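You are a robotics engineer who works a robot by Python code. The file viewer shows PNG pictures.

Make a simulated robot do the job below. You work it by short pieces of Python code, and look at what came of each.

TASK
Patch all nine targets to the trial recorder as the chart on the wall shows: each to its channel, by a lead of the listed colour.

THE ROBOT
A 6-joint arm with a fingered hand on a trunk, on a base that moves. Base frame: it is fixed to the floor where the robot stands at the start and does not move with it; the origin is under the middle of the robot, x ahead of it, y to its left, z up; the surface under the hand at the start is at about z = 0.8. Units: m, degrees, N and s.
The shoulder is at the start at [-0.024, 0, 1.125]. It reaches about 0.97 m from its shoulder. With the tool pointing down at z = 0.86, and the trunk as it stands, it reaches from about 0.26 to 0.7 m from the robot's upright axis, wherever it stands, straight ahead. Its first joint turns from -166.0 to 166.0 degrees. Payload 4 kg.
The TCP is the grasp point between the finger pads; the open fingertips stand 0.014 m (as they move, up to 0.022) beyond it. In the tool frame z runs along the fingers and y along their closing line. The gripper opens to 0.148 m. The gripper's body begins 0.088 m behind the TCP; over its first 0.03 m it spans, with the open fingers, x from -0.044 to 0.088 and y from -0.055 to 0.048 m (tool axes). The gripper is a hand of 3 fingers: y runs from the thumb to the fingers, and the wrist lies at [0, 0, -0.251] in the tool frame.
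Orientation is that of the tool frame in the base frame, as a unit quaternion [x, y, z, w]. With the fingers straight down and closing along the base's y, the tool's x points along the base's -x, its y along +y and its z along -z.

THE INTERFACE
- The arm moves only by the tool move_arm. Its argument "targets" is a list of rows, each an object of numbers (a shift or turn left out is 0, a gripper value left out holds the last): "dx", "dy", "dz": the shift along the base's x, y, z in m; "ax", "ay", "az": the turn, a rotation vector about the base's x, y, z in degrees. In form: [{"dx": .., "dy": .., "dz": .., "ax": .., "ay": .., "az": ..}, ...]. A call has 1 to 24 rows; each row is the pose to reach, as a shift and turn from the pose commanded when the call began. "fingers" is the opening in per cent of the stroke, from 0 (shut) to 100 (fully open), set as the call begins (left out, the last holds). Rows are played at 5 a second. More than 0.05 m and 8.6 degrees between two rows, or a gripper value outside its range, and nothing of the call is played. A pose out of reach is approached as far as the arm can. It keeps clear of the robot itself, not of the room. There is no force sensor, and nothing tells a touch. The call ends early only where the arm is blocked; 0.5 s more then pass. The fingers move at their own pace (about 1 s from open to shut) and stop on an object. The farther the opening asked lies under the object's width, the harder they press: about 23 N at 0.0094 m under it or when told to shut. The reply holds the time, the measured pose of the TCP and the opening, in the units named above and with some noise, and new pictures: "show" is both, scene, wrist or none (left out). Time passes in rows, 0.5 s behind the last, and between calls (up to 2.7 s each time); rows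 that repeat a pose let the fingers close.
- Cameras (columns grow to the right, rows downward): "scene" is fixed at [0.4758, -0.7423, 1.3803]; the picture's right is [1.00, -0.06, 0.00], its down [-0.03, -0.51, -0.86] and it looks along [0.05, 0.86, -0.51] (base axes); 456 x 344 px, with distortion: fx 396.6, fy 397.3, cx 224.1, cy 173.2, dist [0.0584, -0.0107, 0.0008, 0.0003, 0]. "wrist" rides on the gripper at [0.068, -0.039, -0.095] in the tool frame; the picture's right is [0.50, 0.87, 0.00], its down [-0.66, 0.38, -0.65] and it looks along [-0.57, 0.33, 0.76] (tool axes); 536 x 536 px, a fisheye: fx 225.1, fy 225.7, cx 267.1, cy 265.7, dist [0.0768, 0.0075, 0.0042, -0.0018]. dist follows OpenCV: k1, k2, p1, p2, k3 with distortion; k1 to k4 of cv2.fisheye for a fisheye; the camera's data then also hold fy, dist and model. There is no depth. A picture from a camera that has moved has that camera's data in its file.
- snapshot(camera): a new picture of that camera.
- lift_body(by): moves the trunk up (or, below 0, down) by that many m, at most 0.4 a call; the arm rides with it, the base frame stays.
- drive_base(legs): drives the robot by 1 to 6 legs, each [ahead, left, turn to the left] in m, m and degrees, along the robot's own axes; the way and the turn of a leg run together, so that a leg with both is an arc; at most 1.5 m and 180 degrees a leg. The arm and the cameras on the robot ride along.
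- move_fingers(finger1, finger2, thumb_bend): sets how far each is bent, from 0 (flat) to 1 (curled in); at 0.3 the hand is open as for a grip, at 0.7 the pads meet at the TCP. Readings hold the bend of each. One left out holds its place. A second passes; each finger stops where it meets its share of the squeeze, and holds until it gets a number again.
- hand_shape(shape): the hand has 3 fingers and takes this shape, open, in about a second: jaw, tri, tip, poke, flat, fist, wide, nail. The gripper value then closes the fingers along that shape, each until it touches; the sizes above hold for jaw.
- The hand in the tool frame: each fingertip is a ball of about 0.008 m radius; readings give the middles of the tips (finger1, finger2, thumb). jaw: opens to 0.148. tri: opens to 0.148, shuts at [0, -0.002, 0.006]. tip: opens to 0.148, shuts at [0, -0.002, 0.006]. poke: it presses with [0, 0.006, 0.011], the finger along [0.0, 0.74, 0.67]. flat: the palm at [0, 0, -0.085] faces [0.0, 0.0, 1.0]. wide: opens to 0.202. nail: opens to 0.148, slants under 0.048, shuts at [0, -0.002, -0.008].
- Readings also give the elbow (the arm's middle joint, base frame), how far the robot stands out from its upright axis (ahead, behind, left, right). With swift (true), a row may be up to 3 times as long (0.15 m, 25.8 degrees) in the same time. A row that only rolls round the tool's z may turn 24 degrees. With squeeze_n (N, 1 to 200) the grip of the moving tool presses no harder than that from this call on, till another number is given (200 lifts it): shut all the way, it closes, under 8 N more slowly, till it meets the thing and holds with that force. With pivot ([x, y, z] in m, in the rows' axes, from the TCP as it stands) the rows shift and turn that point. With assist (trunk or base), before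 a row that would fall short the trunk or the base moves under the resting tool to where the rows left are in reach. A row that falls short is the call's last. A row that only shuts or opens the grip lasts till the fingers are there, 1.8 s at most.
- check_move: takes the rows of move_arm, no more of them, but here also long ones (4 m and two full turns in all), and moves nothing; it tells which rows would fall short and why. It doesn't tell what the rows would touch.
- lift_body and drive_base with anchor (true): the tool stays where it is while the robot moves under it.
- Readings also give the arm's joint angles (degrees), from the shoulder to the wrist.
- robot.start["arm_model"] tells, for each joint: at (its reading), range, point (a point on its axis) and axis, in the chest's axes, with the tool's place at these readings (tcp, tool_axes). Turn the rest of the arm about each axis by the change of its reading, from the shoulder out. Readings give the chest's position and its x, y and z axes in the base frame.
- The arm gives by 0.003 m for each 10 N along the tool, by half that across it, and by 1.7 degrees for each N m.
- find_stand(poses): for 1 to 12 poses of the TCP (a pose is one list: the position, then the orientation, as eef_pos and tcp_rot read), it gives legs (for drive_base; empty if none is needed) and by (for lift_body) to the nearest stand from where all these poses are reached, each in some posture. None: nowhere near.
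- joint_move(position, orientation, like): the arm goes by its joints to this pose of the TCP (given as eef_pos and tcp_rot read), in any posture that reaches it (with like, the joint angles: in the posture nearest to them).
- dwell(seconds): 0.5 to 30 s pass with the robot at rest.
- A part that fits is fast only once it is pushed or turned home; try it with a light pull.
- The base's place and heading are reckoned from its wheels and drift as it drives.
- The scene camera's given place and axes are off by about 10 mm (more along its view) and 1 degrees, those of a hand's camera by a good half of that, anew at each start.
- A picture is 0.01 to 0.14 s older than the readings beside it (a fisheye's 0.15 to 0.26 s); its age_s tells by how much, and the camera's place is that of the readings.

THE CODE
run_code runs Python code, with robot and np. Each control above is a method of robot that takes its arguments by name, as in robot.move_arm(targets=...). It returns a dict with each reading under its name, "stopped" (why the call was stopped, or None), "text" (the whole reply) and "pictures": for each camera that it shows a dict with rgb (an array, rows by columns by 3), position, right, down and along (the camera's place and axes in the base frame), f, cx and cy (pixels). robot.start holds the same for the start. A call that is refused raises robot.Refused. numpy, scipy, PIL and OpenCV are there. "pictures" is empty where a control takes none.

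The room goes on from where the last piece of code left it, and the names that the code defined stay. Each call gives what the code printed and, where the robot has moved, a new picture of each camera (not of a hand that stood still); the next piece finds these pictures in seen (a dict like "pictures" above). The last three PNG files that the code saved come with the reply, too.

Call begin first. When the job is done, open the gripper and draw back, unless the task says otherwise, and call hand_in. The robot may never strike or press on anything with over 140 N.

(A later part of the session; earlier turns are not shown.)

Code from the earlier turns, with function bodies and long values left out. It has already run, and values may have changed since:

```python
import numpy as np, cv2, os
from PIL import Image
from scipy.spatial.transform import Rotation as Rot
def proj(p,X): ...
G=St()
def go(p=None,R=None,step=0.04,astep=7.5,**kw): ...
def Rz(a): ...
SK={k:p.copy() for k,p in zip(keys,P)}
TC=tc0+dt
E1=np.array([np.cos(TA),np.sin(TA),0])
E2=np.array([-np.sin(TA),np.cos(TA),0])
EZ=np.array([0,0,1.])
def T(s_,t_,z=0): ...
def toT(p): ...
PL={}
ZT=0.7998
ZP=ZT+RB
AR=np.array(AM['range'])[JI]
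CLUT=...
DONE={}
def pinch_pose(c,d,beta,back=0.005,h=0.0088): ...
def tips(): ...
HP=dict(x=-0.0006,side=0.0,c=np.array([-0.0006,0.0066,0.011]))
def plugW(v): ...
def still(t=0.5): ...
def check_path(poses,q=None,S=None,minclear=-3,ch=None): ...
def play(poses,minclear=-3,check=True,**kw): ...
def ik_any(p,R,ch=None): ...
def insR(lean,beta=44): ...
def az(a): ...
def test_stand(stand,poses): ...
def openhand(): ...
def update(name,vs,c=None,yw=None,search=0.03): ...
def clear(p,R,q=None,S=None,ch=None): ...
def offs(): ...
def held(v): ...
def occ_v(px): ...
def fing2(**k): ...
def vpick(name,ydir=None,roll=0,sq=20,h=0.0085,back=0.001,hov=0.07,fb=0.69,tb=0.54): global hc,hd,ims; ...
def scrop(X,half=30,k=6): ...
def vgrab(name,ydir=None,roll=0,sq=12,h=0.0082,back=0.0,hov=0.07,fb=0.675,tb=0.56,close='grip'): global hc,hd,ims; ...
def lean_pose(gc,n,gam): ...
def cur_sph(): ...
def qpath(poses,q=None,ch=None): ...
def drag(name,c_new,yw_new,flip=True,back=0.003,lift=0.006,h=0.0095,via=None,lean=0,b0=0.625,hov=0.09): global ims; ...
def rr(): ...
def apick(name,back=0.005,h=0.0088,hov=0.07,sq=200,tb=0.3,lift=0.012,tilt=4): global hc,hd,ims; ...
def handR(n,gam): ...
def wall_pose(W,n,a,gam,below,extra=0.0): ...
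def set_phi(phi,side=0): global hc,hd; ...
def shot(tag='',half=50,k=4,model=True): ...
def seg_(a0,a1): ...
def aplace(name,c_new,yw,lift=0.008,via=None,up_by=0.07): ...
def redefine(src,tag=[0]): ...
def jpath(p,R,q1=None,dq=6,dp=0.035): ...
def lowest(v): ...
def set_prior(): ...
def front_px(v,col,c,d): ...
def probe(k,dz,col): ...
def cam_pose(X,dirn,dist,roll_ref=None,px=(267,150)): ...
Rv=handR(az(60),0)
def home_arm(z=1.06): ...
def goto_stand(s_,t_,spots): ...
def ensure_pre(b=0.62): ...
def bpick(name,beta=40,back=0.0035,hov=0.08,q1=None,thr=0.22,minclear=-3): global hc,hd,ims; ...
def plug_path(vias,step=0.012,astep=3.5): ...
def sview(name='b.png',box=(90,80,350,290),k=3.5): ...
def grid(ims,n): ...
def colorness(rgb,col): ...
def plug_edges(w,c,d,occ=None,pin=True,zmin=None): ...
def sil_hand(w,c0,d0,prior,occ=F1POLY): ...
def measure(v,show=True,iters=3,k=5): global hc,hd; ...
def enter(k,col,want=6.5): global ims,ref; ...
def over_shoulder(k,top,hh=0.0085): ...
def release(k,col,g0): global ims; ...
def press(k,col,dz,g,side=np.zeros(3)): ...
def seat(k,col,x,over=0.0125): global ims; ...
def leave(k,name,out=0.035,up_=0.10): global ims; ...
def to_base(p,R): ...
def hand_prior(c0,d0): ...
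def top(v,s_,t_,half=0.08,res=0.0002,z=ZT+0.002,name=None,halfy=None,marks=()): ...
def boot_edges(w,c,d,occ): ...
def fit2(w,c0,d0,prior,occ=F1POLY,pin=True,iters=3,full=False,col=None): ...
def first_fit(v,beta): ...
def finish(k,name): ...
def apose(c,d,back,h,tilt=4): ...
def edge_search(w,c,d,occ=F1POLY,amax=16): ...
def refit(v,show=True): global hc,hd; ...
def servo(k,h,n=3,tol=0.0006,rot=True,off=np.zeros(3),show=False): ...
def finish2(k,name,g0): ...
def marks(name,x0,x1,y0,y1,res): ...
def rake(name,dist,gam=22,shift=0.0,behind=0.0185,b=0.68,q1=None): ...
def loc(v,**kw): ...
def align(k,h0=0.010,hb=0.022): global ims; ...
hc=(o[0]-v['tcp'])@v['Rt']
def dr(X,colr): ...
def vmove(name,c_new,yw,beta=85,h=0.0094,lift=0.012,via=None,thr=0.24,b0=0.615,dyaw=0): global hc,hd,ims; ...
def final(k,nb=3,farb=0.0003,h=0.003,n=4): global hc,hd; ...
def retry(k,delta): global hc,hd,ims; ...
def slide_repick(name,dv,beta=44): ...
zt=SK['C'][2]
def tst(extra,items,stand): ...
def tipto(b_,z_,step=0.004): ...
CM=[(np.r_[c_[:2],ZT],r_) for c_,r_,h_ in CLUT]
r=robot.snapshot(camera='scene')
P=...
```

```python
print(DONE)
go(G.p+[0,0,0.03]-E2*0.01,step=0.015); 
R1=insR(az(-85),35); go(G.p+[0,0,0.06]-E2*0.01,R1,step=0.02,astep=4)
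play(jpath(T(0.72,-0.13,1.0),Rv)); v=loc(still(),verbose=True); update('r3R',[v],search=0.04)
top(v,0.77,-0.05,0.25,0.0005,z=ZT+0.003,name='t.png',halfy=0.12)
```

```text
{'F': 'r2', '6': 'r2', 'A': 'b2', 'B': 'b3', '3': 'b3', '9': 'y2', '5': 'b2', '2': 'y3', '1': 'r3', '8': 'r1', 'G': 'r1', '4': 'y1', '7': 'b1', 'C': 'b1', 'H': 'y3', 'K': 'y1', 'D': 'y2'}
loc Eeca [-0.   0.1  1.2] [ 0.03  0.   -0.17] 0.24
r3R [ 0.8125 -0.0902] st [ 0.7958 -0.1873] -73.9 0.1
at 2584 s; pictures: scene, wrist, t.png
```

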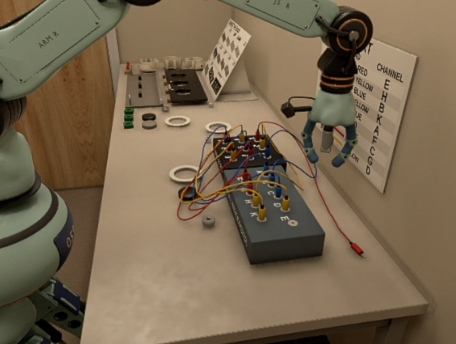

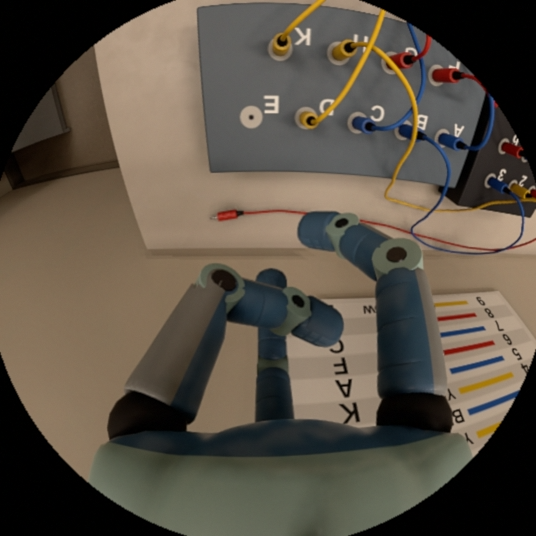

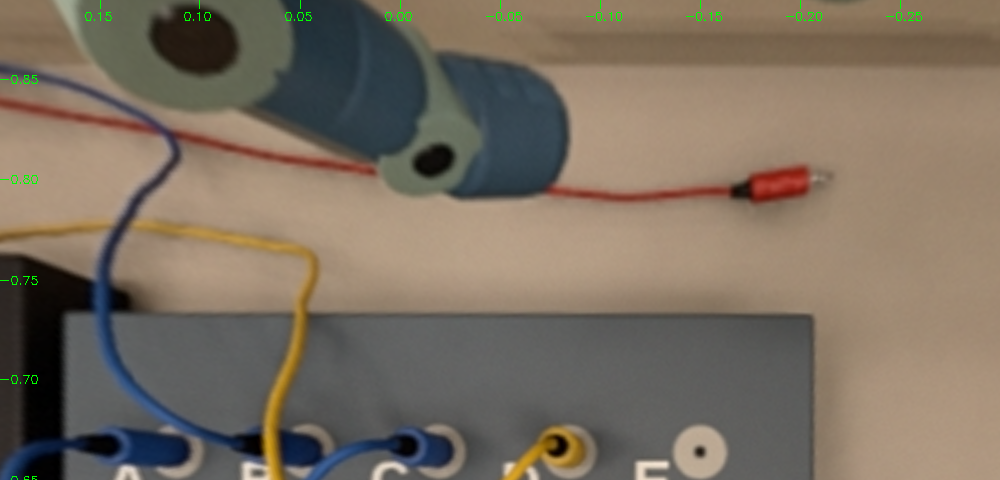

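```python
G.cur='r3R'; c,d=PL['r3R']; fing2(finger1=0.625,finger2=0.625); S=cur_sph()
for dy in (-3,0,3):
    p,R=pinch_pose(c,Rz(dy)@d,45,0.0035); q,e=ik_any(p,R); print(dy,np.round(q),round(e,4),clear(p,R,q,S))
p,R=pinch_pose(c,d,45,0.0035); P=jpath(p+[0,0,0.09],R); print(check_path(P)); play(P)
v=bpick('r3R',45,hov=0,dyaw=0,b0=0.633); print(offs(),HP)
```

```text
-3 [ -3.  74.  41. -51.  66. -68.] 0.0 {'table': (7, 17), 'rec': (21, 4), 'wall': (25, 14), 'PD': (55, 43)}
0 [ -3.  71.  46. -53.  62. -67.] 0.0 {'table': (7, 17), 'rec': (19, 4), 'wall': (27, 14), 'PD': (56, 43)}
3 [ -2.  69.  51. -55.  59. -67.] 0.0 {'table': (7, 17), 'rec': (17, 4), 'wall': (30, 14), 'PD': (59, 43)}
(array([ -2.5668,  61.1461,  51.7758, -51.3286,  64.8371, -71.2826]), (27, 'wall', 14, 8))
 approach 2 [-0.2  0.1  0. ] [ 0.13 -0.6 ]
 down 3.4:0.04 2.8:0.02 1.7:0.04 0.7:0.21 -0.4:0.79
 before closing x 0.0 [ 16.7   9.9   5.9 -15.9   8.6   7. ]
 closed c [ 0.9  6.2 11.6] tip [  1.7 -13.6  31.5] beta 44.9 side 1.7 [ 14.3   6.4   8.1 -12.3   7.1   7. ] offs (np.float64(2.5), np.float64(3.3)) 0.13
 hand c [ 3.2  4.2 11.6] tip [  7.8 -15.4  31. ] beta 45.3 side 9.3 offs [2.2 3.3] score 25 {'n': (41, 33, 22, 0), 'mad': 0.1, 'dil': array([0.4 , 0.19, 0.58]), 'rim': None}
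 tips [15.2  7.9  8.1 -8.2  2.4  7.3]
(np.float64(2.2), np.float64(3.3)) {'x': 0.0025499999999999997, 'side': 9.347476722255273, 'c': array([0.0032, 0.0042, 0.0116]), 'ss': 0.4, 'col': 'r', 'm': array([0.0035, 0.0052, 0.0077]), 'beta': None}
at 2604 s; pictures: scene, wrist, a.png
```

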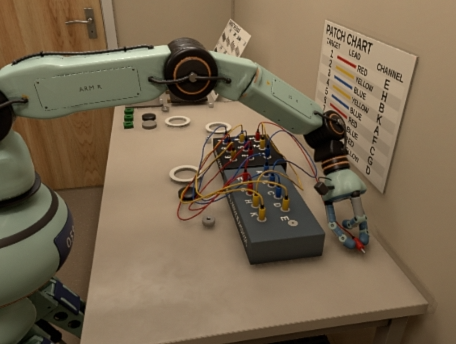

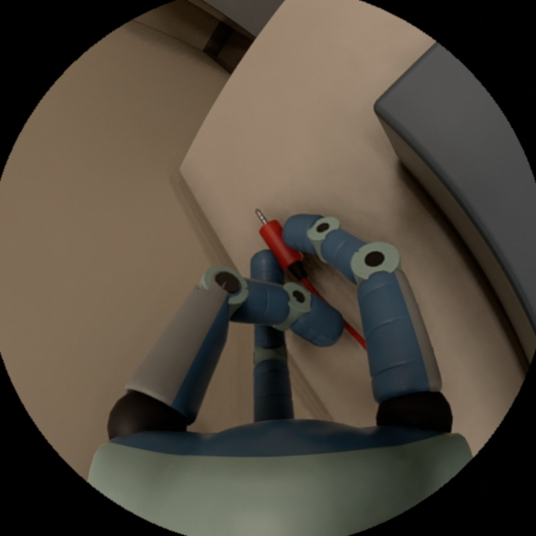

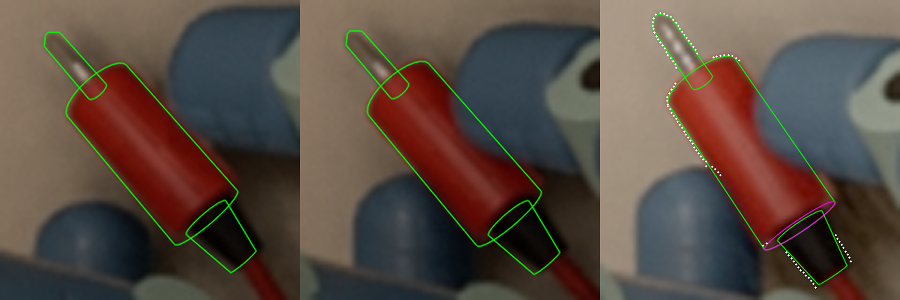

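```python
dv=-E1*0.002
go(G.p+dv*0.15-[0,0,0.008],step=0.005); go(G.p+dv*0.85,step=0.006)
go(G.p+[0,0,-0.007],step=0.003,check=False); v=still(); cw=v['Rt']@hc+v['tcp']; print(np.round(toT(cw),4))
fing2(finger1=0.64,finger2=0.64); go(G.p+[0,0,0.004],check=False); fing2(finger1=0.625,finger2=0.625); go(G.p+[0,0,0.02]); v=still(2); PL['r3R']=(np.r_[cw[:2],ZP],PL['r3R'][1]); update('r3R',[v],search=0.02)
v=bpick('r3R',45,hov=0,dyaw=0,b0=0.633); print(offs(),HP)
```

```text
[ 0.7915 -0.1901  0.8078]
r3R not seen
 approach 2 [ 0.8  0.2 -1.1] [ 0.14 -0.6 ]
 down 3.9:0.00 2.8:0.01 1.9:0.02 0.8:0.02 -0.1:0.65
 before closing x -0.6 [ 16.1  10.9   4.7 -16.4   8.9   5.6]
 closed c [ 0.1  4.7 13. ] tip [  0.6 -15.   32.8] beta 45.0 side 0.9 [ 12.6   5.4   7.8 -11.6   3.8   7. ] offs (np.float64(4.1), np.float64(3.9)) 0.13
 hand c [ 1.3  3.1 11.8] tip [  1.4 -17.1  31.2] beta 46.3 side 0.2 offs [4.1 3.2] score 27 {'n': (54, 31, 21, 0), 'mad': 0.13, 'dil': array([0.49, 0.05, 0.45]), 'rim': None}
 tips [ 12.6   3.7   8.2 -11.1   1.5   5.2]
(np.float64(4.1), np.float64(3.2)) {'x': 0.0011749999999999998, 'side': 0.22142478753187664, 'c': array([0.0013, 0.0031, 0.0118]), 'ss': 0.4, 'col': 'r', 'm': array([0.0007, 0.0026, 0.0067]), 'beta': None}
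at 2628 s; pictures: scene, wrist, a.png
```

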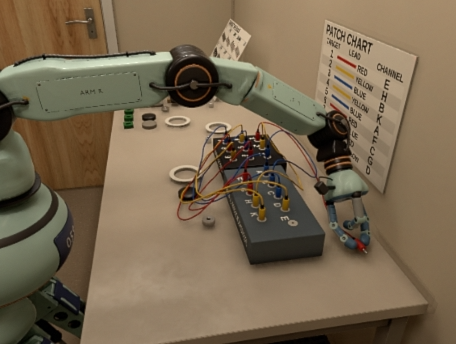

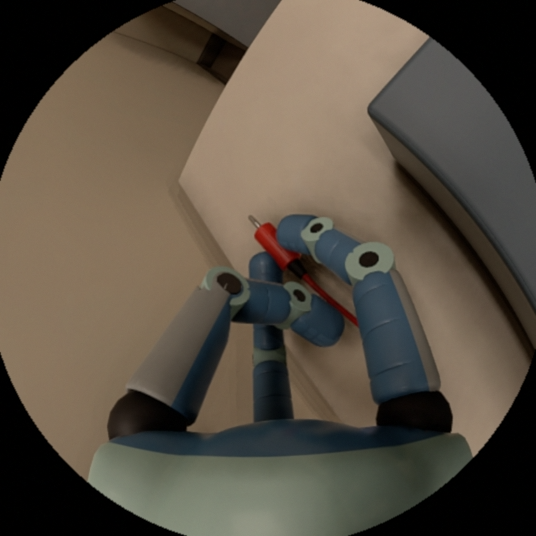

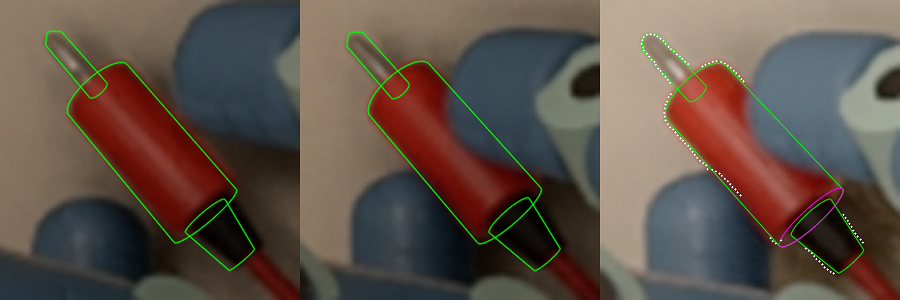

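```python
TT=[]
for i in range(4):
    v=still(); refit(v,show=False); TT.append(tips()[:2].ravel()*1e3)
print(np.round(TT,1))
```

```text
 hand c [ 1.3  3.1 11.8] tip [  1.5 -17.2  31.1] beta 46.4 side 0.4 offs [4.  3.1] score 26 {'n': (54, 31, 14, 0), 'mad': 0.13, 'dil': array([0.47, 0.  , 0.36]), 'rim': None}
 hand c [ 1.3  3.1 11.8] tip [  1.5 -17.2  31.1] beta 46.4 side 0.4 offs [4.  3.2] score 26 {'n': (54, 31, 14, 0), 'mad': 0.14, 'dil': array([ 0.48, -0.  ,  0.37]), 'rim': None}
 hand c [ 1.3  3.1 11.8] tip [  1.5 -17.2  31. ] beta 46.5 side 0.4 offs [4.1 3.1] score 26 {'n': (53, 31, 17, 0), 'mad': 0.14, 'dil': array([0.5 , 0.01, 0.41]), 'rim': None}
 hand c [ 1.3  3.1 11.7] tip [  1.5 -17.2  31.1] beta 46.2 side 0.4 offs [3.9 3.2] score 26 {'n': (53, 31, 11, 0), 'mad': 0.14, 'dil': array([ 0.47, -0.  ,  0.24]), 'rim': None}
[[ 12.6   3.7   8.2 -11.1   1.5   5.2]
 [ 12.6   3.7   8.2 -11.1   1.5   5.2]
 [ 12.6   3.7   8.2 -11.1   1.5   5.2]
 [ 12.6   3.7   8.2 -11.1   1.5   5.2]]
at 2630 s; pictures: scene, wrist
```

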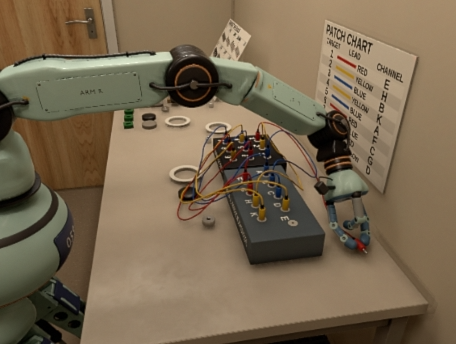

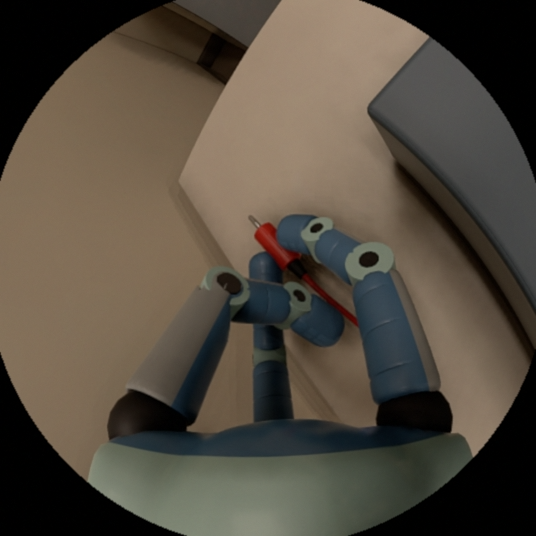

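```python
def repick_rear(name,beta=45):
    go(G.p-[0,0,0.008],step=0.005); go(G.p+[0,0,-0.007],step=0.003,check=False); v=still(); cw=v['Rt']@hc+v['tcp']; print(np.round(toT(cw),4))
    fing2(finger1=0.64,finger2=0.64); go(G.p+[0,0,0.004],check=False); fing2(finger1=0.625,finger2=0.625); go(G.p+[0,0,0.02]); v=still(2); PL[name]=(np.r_[cw[:2],ZP],PL[name][1])
    v=bpick(name,beta,hov=0,dyaw=0,b0=0.633); print(offs(),HP); return v
v=repick_rear('r3R',44)
```

```text
[ 0.7925 -0.1942  0.8099]
 approach 2 [-0.2  0.2  0.5] [ 0.13 -0.78]
 down 2.7:0.01 1.9:0.01 0.7:0.02 -0.1:0.25 -0.9:0.98
 before closing x -0.4 [ 15.6   8.5   5.9 -15.8   8.7   5.8]
 closed c [ 0.7  5.7 10.9] tip [  2.6 -13.7  31. ] beta 44.0 side 3.8 [ 12.4   7.    7.4 -13.4   7.2   8.2] offs (np.float64(1.2), np.float64(3.3)) 0.14
 hand c [ 0.9  1.9 10.5] tip [  1.3 -18.8  29.3] beta 47.9 side 0.7 offs [2.2 3.9] score 26 {'n': (54, 32, 23, 0), 'mad': 0.1, 'dil': array([0.39, 0.07, 0.62]), 'rim': None}
 tips [ 12.    3.7   6.5 -12.4   2.9   6.1]
(np.float64(2.2), np.float64(3.9)) {'x': 0.0007000000000000001, 'side': 0.7357719913781137, 'c': array([0.0009, 0.0019, 0.0105]), 'ss': 0.4, 'col': 'r', 'm': array([-0.0002,  0.0033,  0.0063]), 'beta': None}
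at 2654 s; pictures: scene, wrist, a.png
```

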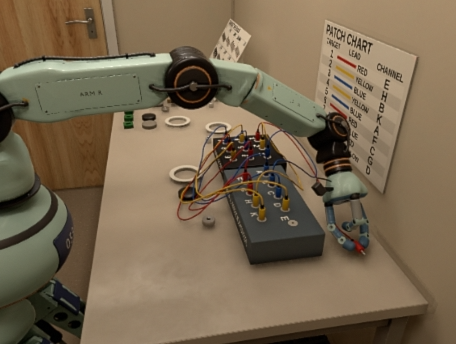

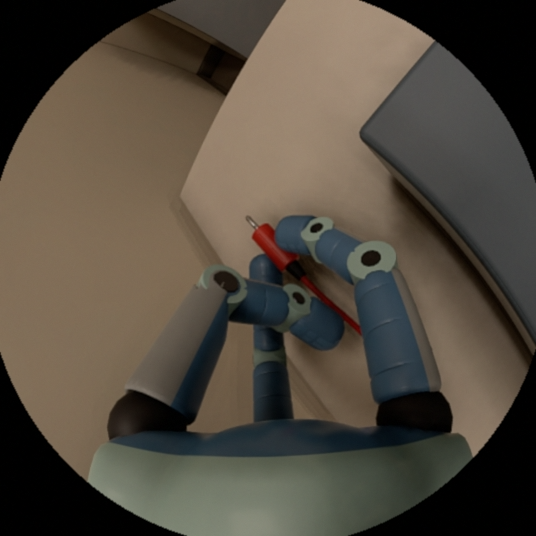

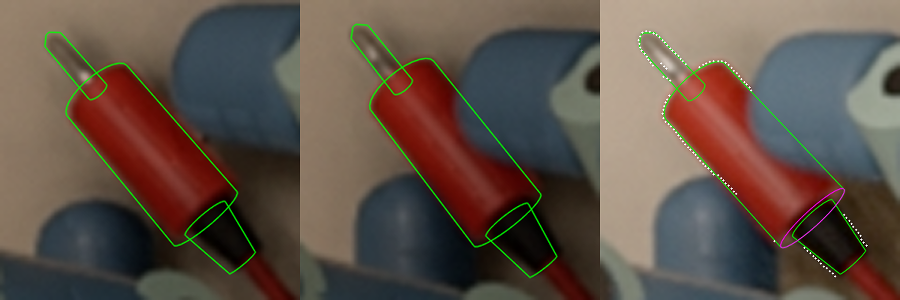

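```python
P=plug_path([(T(.79,-.205,ZT+.055),15,-84),(T(.765,-.18,ZT+.10),45,-85),(T(.70,-.165,ZT+.13),80,-88),(T(.665,-.158,zt+.045),90,-88),(SK['E']+[0,0,.025],90,-88)]); print(len(P),check_path(P)); play(P); print(np.round(tips()[:2].ravel()*1e3,1))
v=align('E'); print(v['loc'],np.round(v['dx'],4))
```

```text
32 (array([  27.3959,   55.5669,   63.6757,   43.9762,   85.1266, -136.8715]), (19, 'rec', 4, 0))
[ 12.    3.7   6.5 -12.4   2.9   6.1]
 hand c [ 0.5  2.1 11.8] tip [  0.5 -18.7  30.5] beta 47.9 side -0.1 offs [3.3 4.6] score 32 {'n': (45, 31, 12, 11), 'mad': 0.17, 'dil': array([ 0.39, -0.19,  0.31]), 'rim': -1.35}
 servo [-3.3 -2.7 -3.7] tilt 1.6 3 0.1 tip [  0.5 -18.7  30.6] (46, 31, 11, 10) 0.18
 servo [ 0.2  1.3 -0.4] tilt 1.2 4 0.1 tip [  1.2 -19.2  29.5] (47, 32, 23, 12) 0.16
 bias 0 None None
 servo [  0.2   1.2 -12.4] tilt 1.2 4 0.1 tip [  1.2 -19.1  29.6] (43, 32, 23, 12) 0.2
 servo [0.4 0.9 0. ] tilt 1.5 3 0.1 tip [  1.4 -19.3  29.3] (53, 32, 23, 12) 0.19
 final [ 0.5  1.2 -7.1] 3 0.1 [  1.3 -19.3  29.3]
 final [ 0.2 -1.2  0.3] 2 0.0 [  1.4 -19.3  29.2]
 final [ 0.5  0.6 -0.1] 1 0.0 [  1.4 -19.3  29.2]
 final [-0.5  0.2  0. ] 2 0.0 [  1.4 -19.3  29.2]
 final [ 0.4 -0.4 -0.2] 3 0.2 [  1.4 -19.3  29.2]
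 final [0.5 0.3 0.1] 2 0.1 [  1.4 -19.3  29.2]
['e', 'd'] [ 0.0012  0.0003  0.0012  0.0024 -0.0006 -0.0031]
at 2673 s; pictures: scene, wrist, a.png
```

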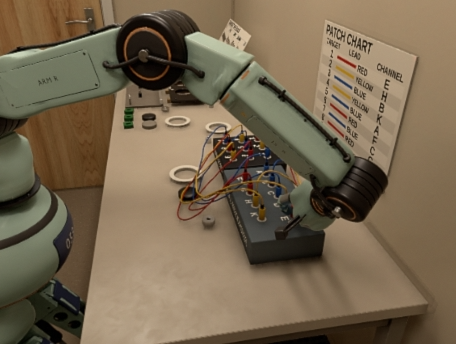

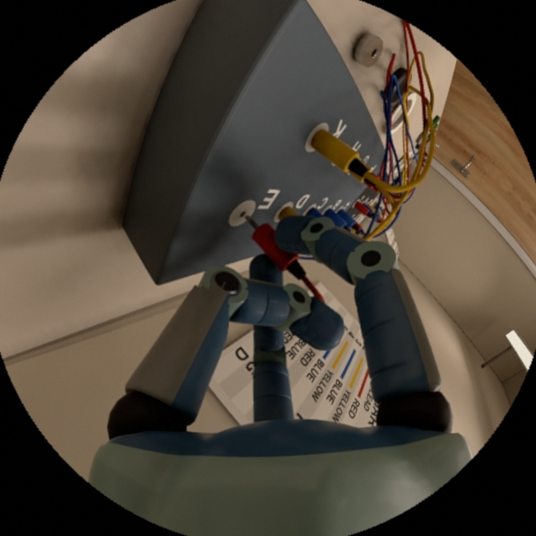

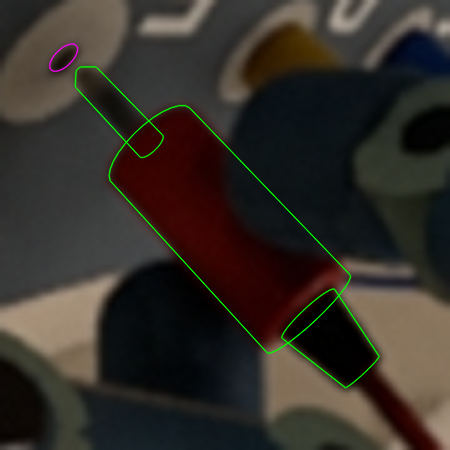

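```python
E_=[]
for i in range(3):
    v=loc(still()); r_=SK['E']-v['position']; far=np.r_[r_[:2],0]/np.linalg.norm(r_[:2]); E_.append(SK['E']+far*0.0003+[0,0,0.003]-plugW(v)[0])
print(np.round(np.array(E_)*1e3,1)); e=np.mean(E_,0)
if np.linalg.norm(e[:2])>0.0004: go(G.p+e*0.7,check=False)
ok=enter('E','r'); print(ok)
```

```text
[[0.5 0.3 0.1]
 [0.5 0.3 0.1]
 [0.5 0.4 0. ]]
  tip [ 0.6 -0.5  2.1] lag 0.0 across -0.0 depth -2.1 2 0.1
  tip [ 0.8  1.3 -0.4] lag 0.1 across 0.0 depth 0.3 2 0.1
  tip [ 0.6  1.  -1.8] lag -0.1 across -0.1 depth 1.8 2 0.0
  tip [ 0.3  0.1 -2.9] lag 0.3 across -0.1 depth 2.6 2 0.1
  tip [ 0.1  0.  -3.9] lag 0.7 across -0.0 depth 3.2 2 0.1
  tip [ 0.4  1.1 -5.6] lag 1.2 across -0.0 depth 4.4 1 0.0
  tip [-0.2 -0.8 -6.6] lag 1.2 across -0.1 depth 5.4 2 0.1
  tip [ 0.3 -0.5 -8.3] lag 1.8 across 0.2 depth 6.6 2 0.1
True
at 2684 s; pictures: scene, wrist, a.png
```

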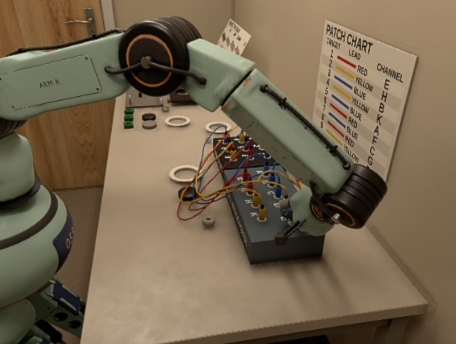

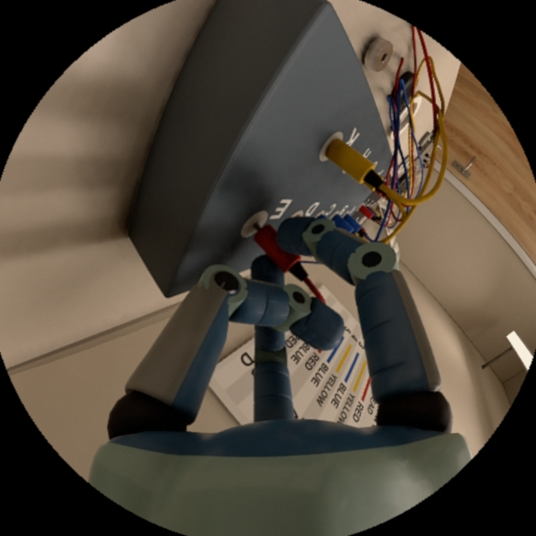

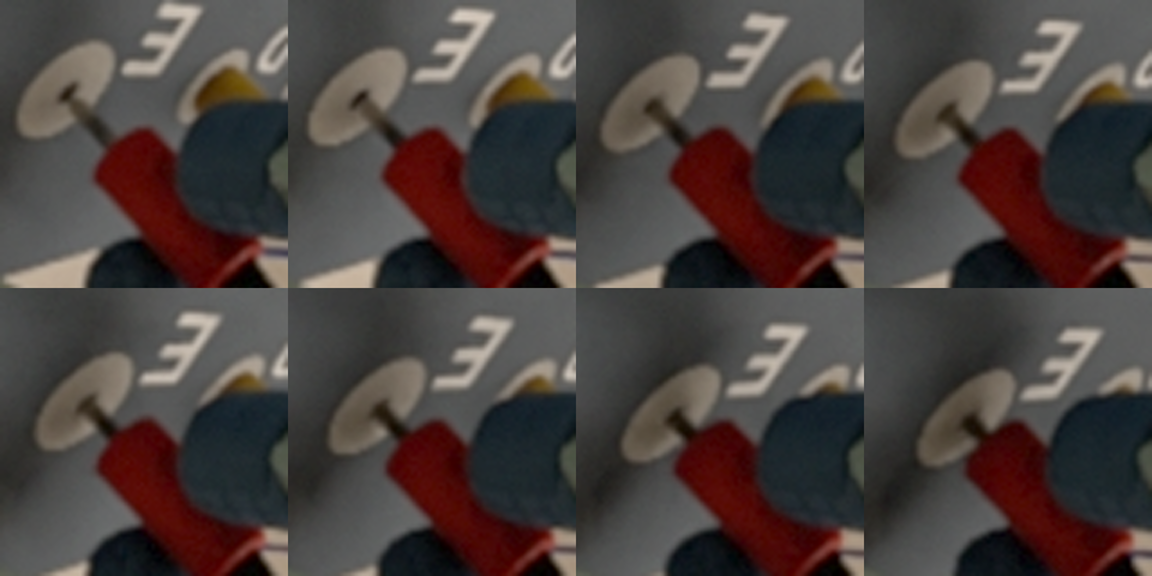

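```python
print(finish2('E','r3R',0.014-G.dep*1e-3))
```

```text
held gap 7.0 [-3.  -2.3] 0.12
 free gap 7.1 [-2.2 -3.1] 0.11
  shoulder err [-1.2  1.3 19.8] 1
  shoulder err [-0.2 -0.1 -0.7] 1
  closed, tips [ 0.7  0.4 10.3] [ 8.8  3.6  5.4 -7.9  3.2  6.3]
  gap 6.5 [2. 0.] 0.06 tips [0.7 1.7 9.3] sep 17 2
  gap 5.4 [-0.  4.] 0.08 tips [-0.1 -1.2  7.5] sep 18 2
  gap 5.0 [1. 2.] 0.07 tips [-0.6  0.2  7.2] sep 18 2
  gap 4.7 [0. 4.] 0.08 tips [0.1 0.6 6.8] sep 18 2
  gap 0.9 [-4.  2.] 0.08 tips [0.6 0.2 4.5] sep 17 2
  gap 0.6 [-3.  2.] 0.09 tips [0.5 0.6 4.3] sep 17 2
  gap 0.7 [-1.  1.] 0.07 tips [0.3 2.4 4.2] sep 18 1
  gap 0.6 [-2.  1.] 0.07 tips [0.3 2.  4.6] sep 17 2
 free gap 0.3 [-2.5 -2.4] 0.11
True
at 2707 s; pictures: scene, wrist, c.png
```

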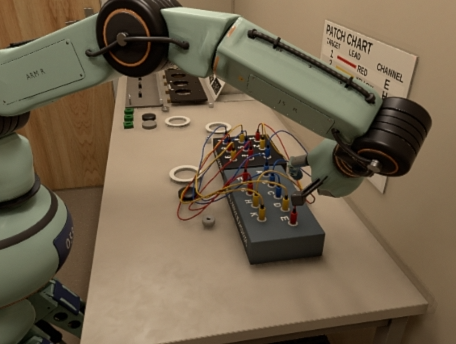

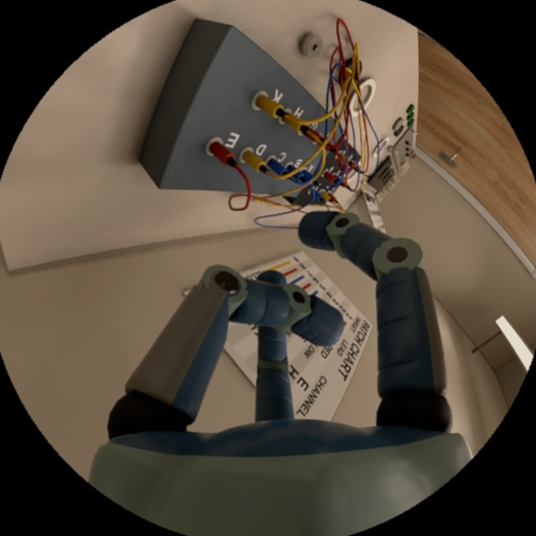

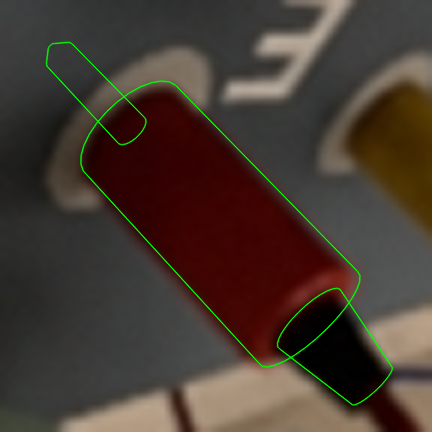

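```python
print([(np.round(toT(np.r_[c_[:2],0])[:2],3),r_,h_) for c_,r_,h_ in CLUT]); print(AR)
def lookR(h_az,pitch=0,roll=0):
    h=az(h_az); z=h*np.cos(np.radians(pitch))-EZ*np.sin(np.radians(pitch)); dn=-EZ*np.cos(np.radians(pitch))-h*np.sin(np.radians(pitch))
    dn=Rot.from_rotvec(z*np.radians(roll)).apply(dn)
    u=np.r_[TC[:2],0]/np.linalg.norm(TC[:2]); A=np.array([u,np.cross([0,0,1],u),[0,0,1]]).T; B=np.array([dn,np.cross(z,dn),z]).T; return B@A.T
def look(C,h_az,pitch=0,roll=0):
    R=lookR(h_az,pitch,roll); return C-R@TC,R
poses={}
for h_ in (-70,-50,-30):
  for pi in (0,20): poses['%d/%d'%(h_,pi)]=look(T(.52,.39,.89),h_,pi)
for st in [(0.055,0.25),(0.0,0.35),(0.055,0.45)]:
    print(st); test_stand(st,poses)
```

```text
[(array([ 0.492, -0.032]), 0.016, 0.022), (array([0.458, 0.097]), 0.027, 0.02), (array([0.466, 0.201]), 0.047, 0.015), (array([0.559, 0.419]), 0.011, 0.022), (array([0.614, 0.519]), 0.048, 0.015), (array([0.476, 0.604]), 0.048, 0.015), (array([0.371, 0.59 ]), 0.028, 0.02), (array([0.371, 0.665]), 0.028, 0.02), (array([0.299, 0.596]), 0.022, 0.03)]
[[-164.  164.]
 [ -84.  118.]
 [   2.  147.]
 [-164.  164.]
 [-115.  115.]
 [-172.  172.]]
(0.055, 0.25)
   -70/0 [-32.  55.  94. -81.  99. 100.]  c3 (44, 43)
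   -70/20 [-29.  48.  98. -75.  79.  97.]  P7 (19, 9)
   -50/0 [-32.  52. 106. -99.  92. 106.]  c3 (46, 43)
   -50/20 [-29.  45. 107. -95.  71. 100.]  P7 (21, 9)
   -30/0 [ -30.   49.  116. -120.   89.  114.]  c3 (48, 43)
   -30/20 [ -27.   43.  115. -118.   65.  107.]  P7 (48, 24)
(0.0, 0.35)
   -70/0 [-20.  55.  93. -91.  92.  98.]  c3 (44, 43)
   -70/20 [-16.  49.  96. -84.  73.  93.]  P7 (19, 9)
   -50/0 [ -19.   51.  105. -111.   86.  106.]  c3 (46, 43)
   -50/20 [ -15.   45.  105. -106.   64.   99.]  P7 (21, 9)
   -30/0 [ -15.   49.  114. -134.   85.  114.]  c3 (48, 43)
   -30/20 [ -12.   43.  112. -131.   59.  107.]  P7 (48, 24)
(0.055, 0.45)
   -70/0 [-11.  49. 110. -99.  89. 110.]  c3 (44, 43)
   -70/20 [ -7.  43. 112. -97.  68. 104.]  P7 (19, 9)
   -50/0 [  -8.   47.  120. -122.   88.  118.]  c3 (46, 43)
   -50/20 [  -4.   41.  119. -121.   64.  111.]  P7 (21, 9)
   -30/0 [  -3.   46.  127. -147.   91.  123.]  c3 (48, 43)
   -30/20 [  -0.   39.  125. -148.   63.  118.]  P7 (48, 24)
at 2707 s; pictures: none, as the robot has not moved
```

```python
go(G.p+[0,0,0.03]-E1*0.06,insR(az(-95),30),step=0.02,astep=4)
play(jpath(T(0.50,-0.22,1.08),Rv))
for C_,h_ in [(T(.50,-.24,.90),40),(T(.47,-.13,.905),10)]:
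    p,R=look(C_,h_,10); q,e=ik_any(p,R); print(np.round(q),e,clear(p,R,q,cur_sph()),np.round(toT(p),3))
    try:
        P=jpath(p+[0,0,0.08],R); print(len(P),check_path(P))
    except Exception as ex: print(ex)
```

```text
[ 42.  45. 118.  97.  83. 135.] 4.65586094255871e-08 {'PK': (45, 9), 'table': (70, 43), 'rec': (71, 43), 'PH': (84, 9)} [ 0.582 -0.171  0.96 ]
45 (array([ 42.7332,  32.9141, 120.6669,  95.2934,  82.8066, 144.2153]), (103, 'PK', 9, 33))
[ 23.  39. 144. 147.  90. 120.] 3.4494477220110353e-07 {'PH': (43, 9), 'PK': (47, 9), 'table': (75, 43), 'rec': (76, 5)} [ 0.576 -0.111  0.965]
unreachable [ 24.  22. 147. -35. -79. -53.] 0.007
at 2710 s; pictures: scene, wrist
```

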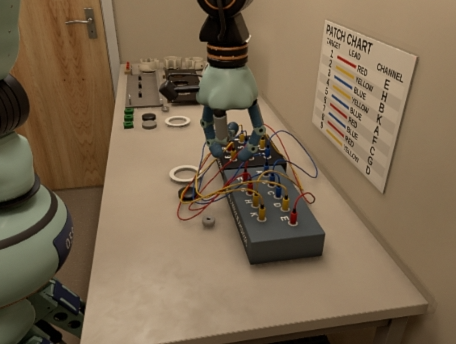

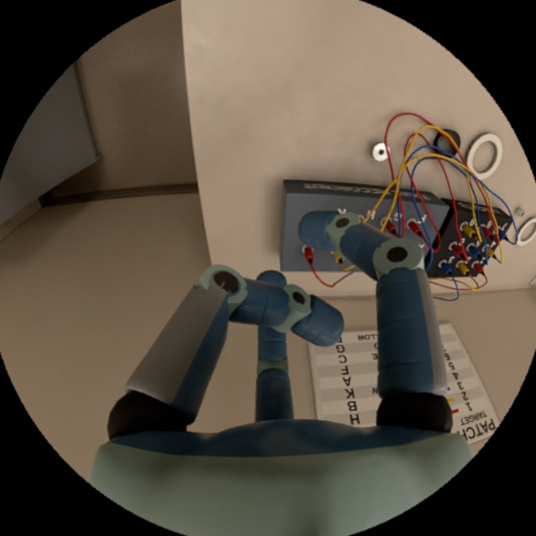

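```python
p,R=look(T(.505,-.225,.895),45,8); P=jpath(p+[0,0,0.08],R); print(check_path(P)); play(P); go(p,R,step=0.02)
def avgshot(n=4):
    vs=[still() for i in range(n)]; v=dict(vs[-1]); v['rgb']=np.mean([w['rgb'] for w in vs],0).astype(np.uint8); v['position']=np.mean([w['position'] for w in vs],0); return v
def persp(v,tgt,fov=40,W=1200,H=600):
    a=tgt-v['position']; a/=np.linalg.norm(a); r=np.cross(a,EZ); r/=np.linalg.norm(r); dn=np.cross(a,r); f=W/2/np.tan(np.radians(fov/2))
    uu,vv=np.meshgrid(np.arange(W)-W/2,np.arange(H)-H/2); X=v['position']+0.2*(a+uu[...,None]/f*r+vv[...,None]/f*dn)
    uv=proj(v,X.reshape(-1,3)).reshape(H,W,2).astype(np.float32); return cv2.remap(v['rgb'],uv[...,0],uv[...,1],cv2.INTER_CUBIC)
v=avgshot(); Image.fromarray(persp(v,T(.615,-.075,.88),60)).save('a.png')
```

```text
(array([ 41.3047,  34.607 , 119.3791,  92.7078,  85.8437, 143.3686]), (104, 'PK', 9, 35))
at 2723 s; pictures: scene, wrist, a.png
```

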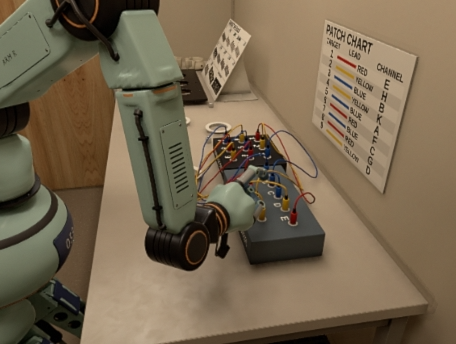

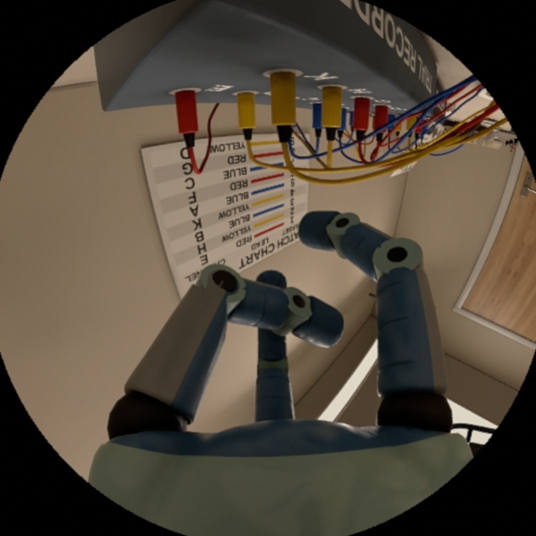

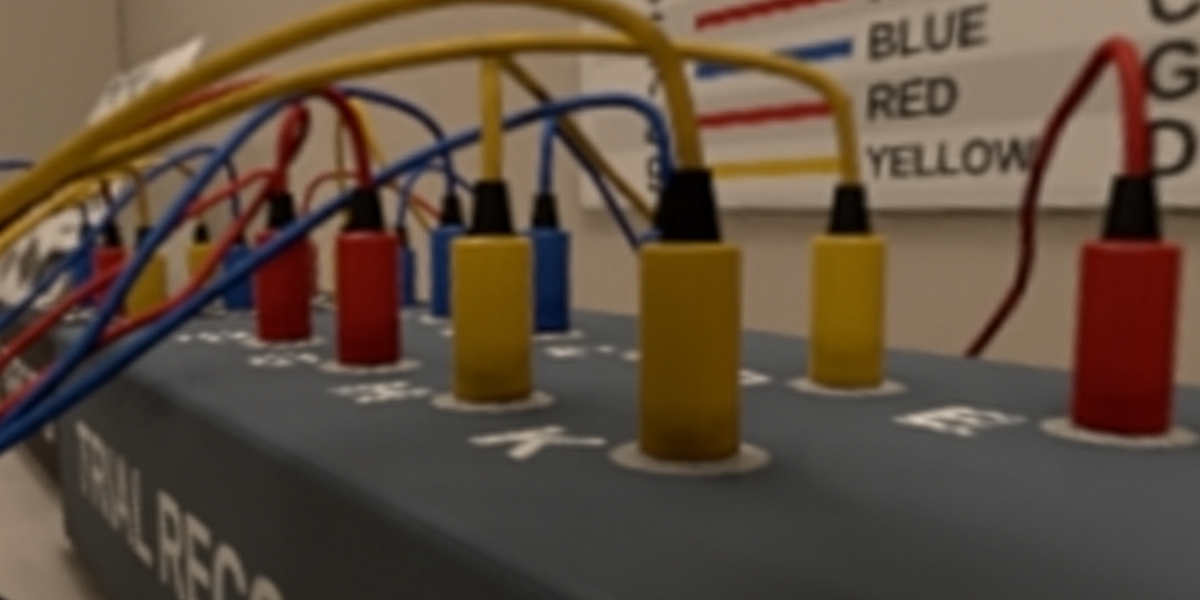

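```python
go(G.p+[0,0,0.09],step=0.02); play(jpath(T(0.50,-0.20,1.10),Rv)); openhand()
v=goto_stand(0.055,0.25,[(0.50,0.24),(0.54,0.24)])
top(v,0.52,0.30,0.38,0.0007,z=ZT+0.008,name='t.png',halfy=0.25,marks=CM)
```

```text
drove None [ 0.0566  0.2433 -0.0006] 0.37767842011157504 [-0.0216, 0.2386, 1.1292]
too few marks
loc '9'8'7 [-0.4  4.7  0.6] [-0.01 -0.    0.12] 0.08
too few marks
W [-6.2  2.1 -0.6] 0.19
at 2743 s; pictures: scene, wrist, t.png
```

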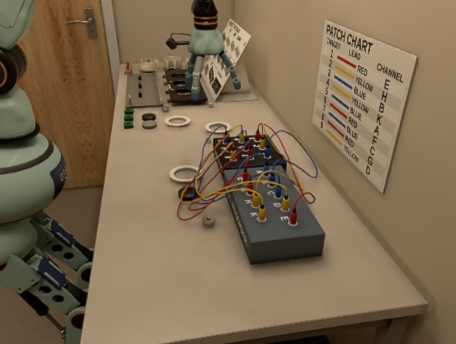

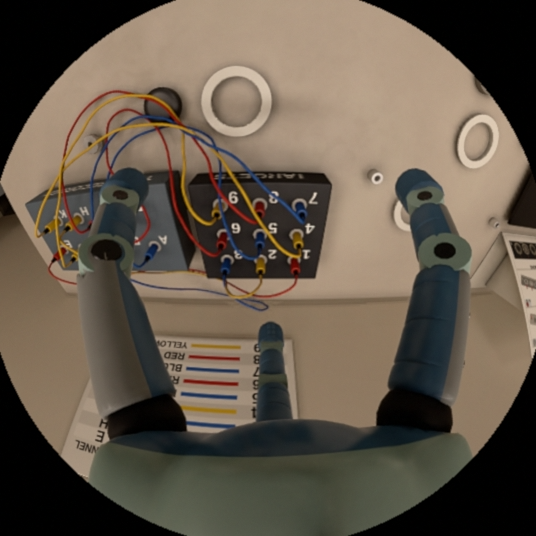

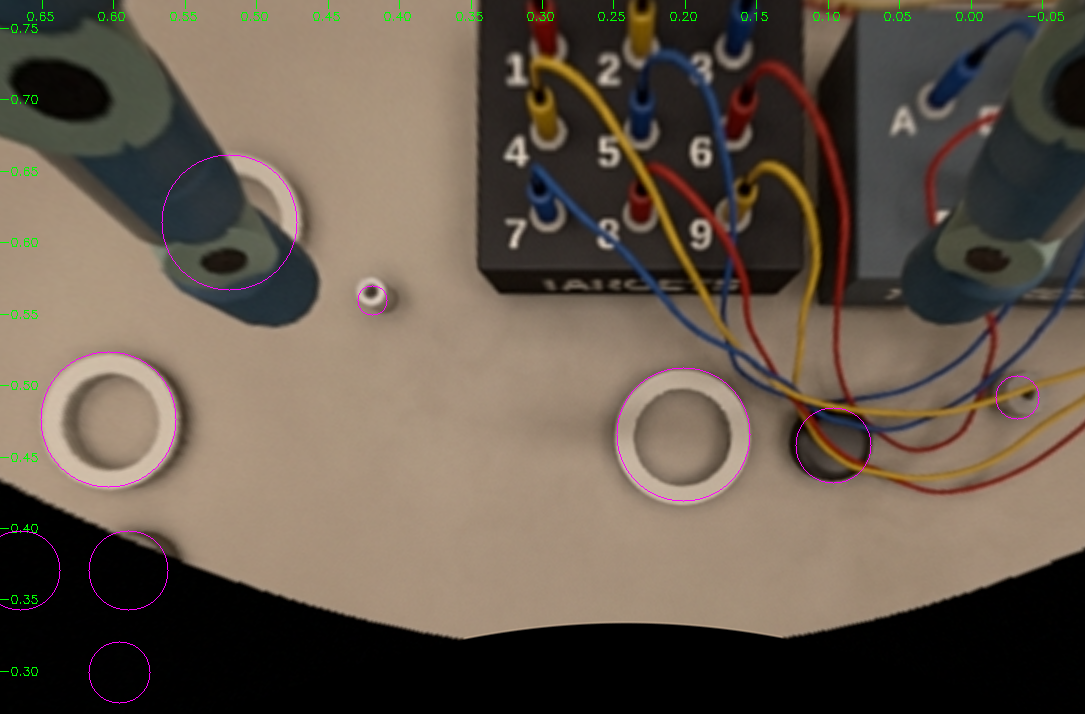

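```python
go(T(0.48,0.30,1.08)); ensure_pre(0.62)
p,R=look(T(.505,.365,.886),-52,6); q,e=ik_any(p,R); print(np.round(q),e,clear(p,R,q,cur_sph()))
P=jpath(p+[0,0,0.08],R); print(check_path(P)); play(P); go(p,R,step=0.02)
v=avgshot(); print(toT(v['position'])); Image.fromarray(persp(v,T(.64,.232,.875),50)).save('a.png')
```

```text
[-31.  49. 110. -97.  86. 108.] 1.4160060442142257e-08 {'P7': (35, 9), 'table': (55, 43), 'tar': (60, 43), 'c3': (60, 43)}
(array([-31.2166,  37.6176, 114.0737, -95.5385,  85.5692, 100.6458]), (103, 'P7', 4, 22))
[0.5023 0.3681 0.8852]
at 2757 s; pictures: scene, wrist, a.png
```

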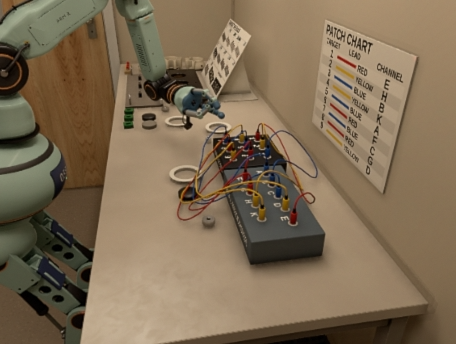

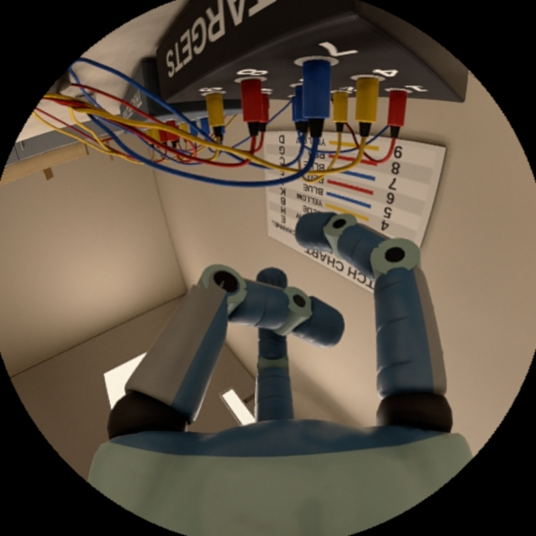

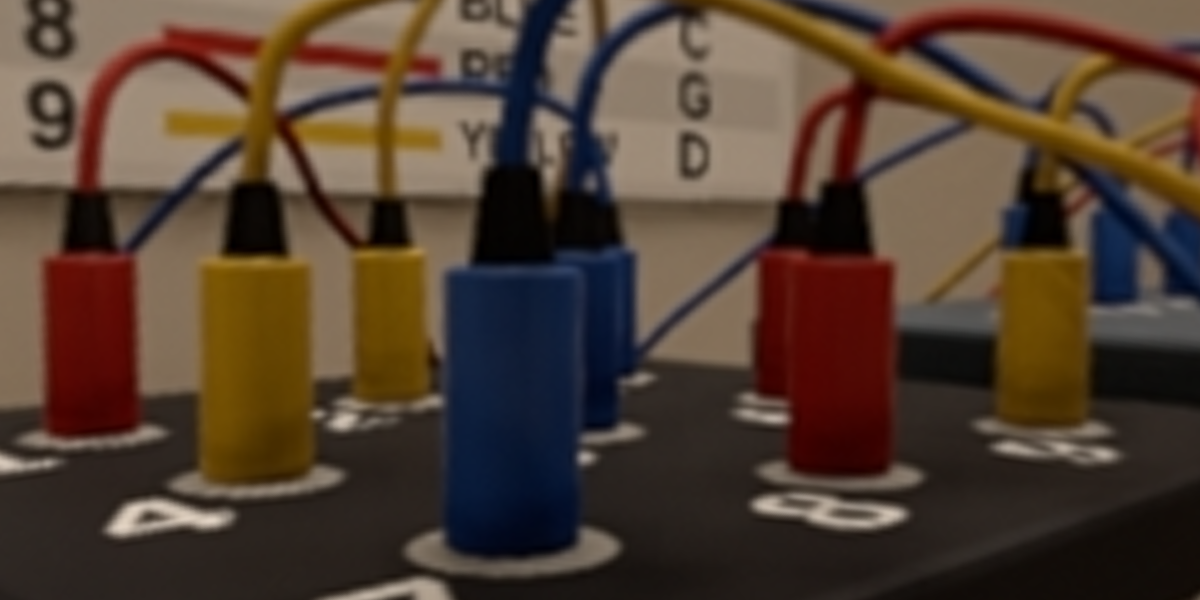

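```python
p,R=look(T(.495,.375,.859),-52,-2); q,e=ik_any(p,R); print(np.round(q),e,clear(p,R,q,cur_sph()))
go(p+[0,0,0.02],R,step=0.01,astep=3); go(p,R,step=0.01)
v=avgshot(6); print(toT(v['position'])); Image.fromarray(persp(v,T(.64,.232,.865),50)).save('a.png')
```

```text
[-33.  56. 108. -96.  95. 112.] 8.564739932184795e-06 {'table': (26, 43), 'P7': (34, 9), 'c3': (48, 43), 'tar': (55, 4)}
[0.4922 0.3775 0.8566]
at 2762 s; pictures: scene, wrist, a.png
```

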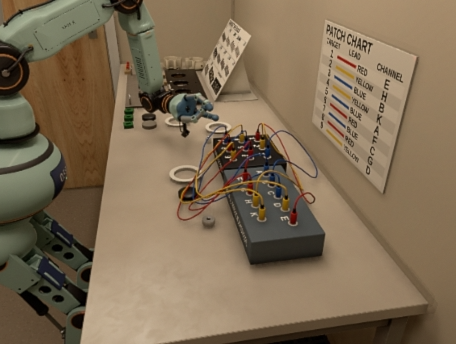

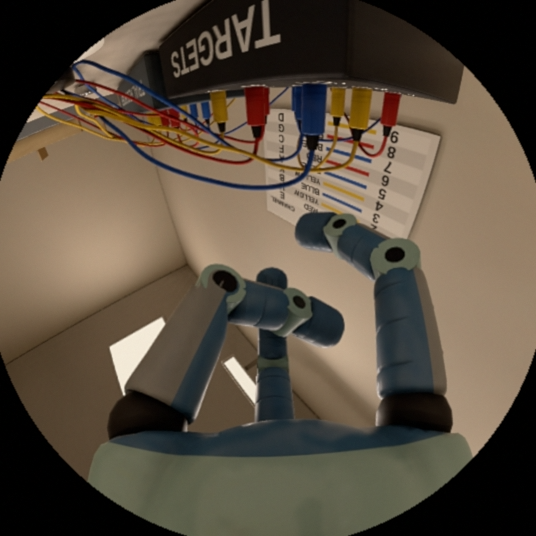

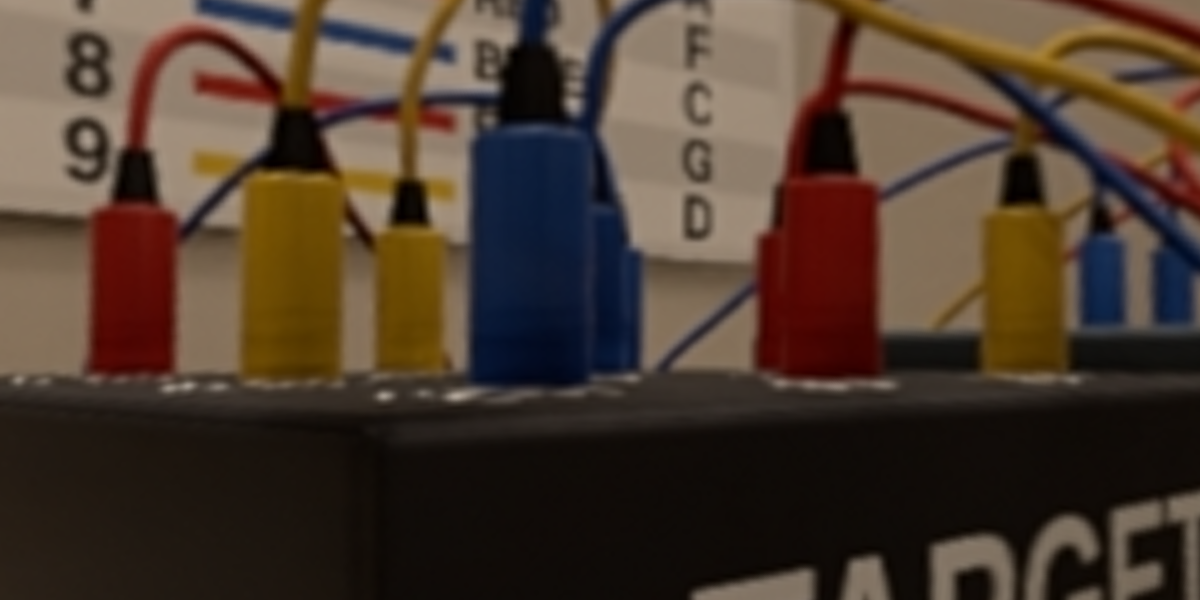

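```python
go(G.p+[0,0,0.12],step=0.02); play(jpath(T(0.48,0.25,1.10),Rv)); openhand()
go(T(0.56,0.08,1.12)); v=avgshot(); top(v,0.63,0.08,0.33,0.0006,z=ZT+0.06,name='t.png',halfy=0.22)
go(T(0.38,0.25,1.12)); r=robot.dwell(seconds=3); print(r['text'][:400])
r=robot.snapshot(camera='scene'); Image.fromarray(r['pictures']['scene']['rgb']).resize((1140,860),Image.BICUBIC).save('s.png')
```

```text
clock: 2780.1
eef_pos: [0.353, 0.2912, 1.119]
tcp_rot: [0.203, 0.979, -0.002, 0.0]
width: 0.1473
shape: tip
bend: [0.3, 0.3, 0.3]
fingertips: [[0.0707, 0.041, 0.0061], [-0.0711, 0.0408, 0.0052], [-0.0002, -0.0823, 0.0057]]
joint angles: [-1.3, -9.6, 0.0, 120.1, -0.5, 61.8, -58.2]
elbow: [0.0355, 0.2424, 1.5001]
trunk travel left (down, up): [-0.274, 0.043]
robot x, y, heading: [0.0338, 0.2464, 7.1
at 2780 s; pictures: scene, wrist, t.png, s.png
```

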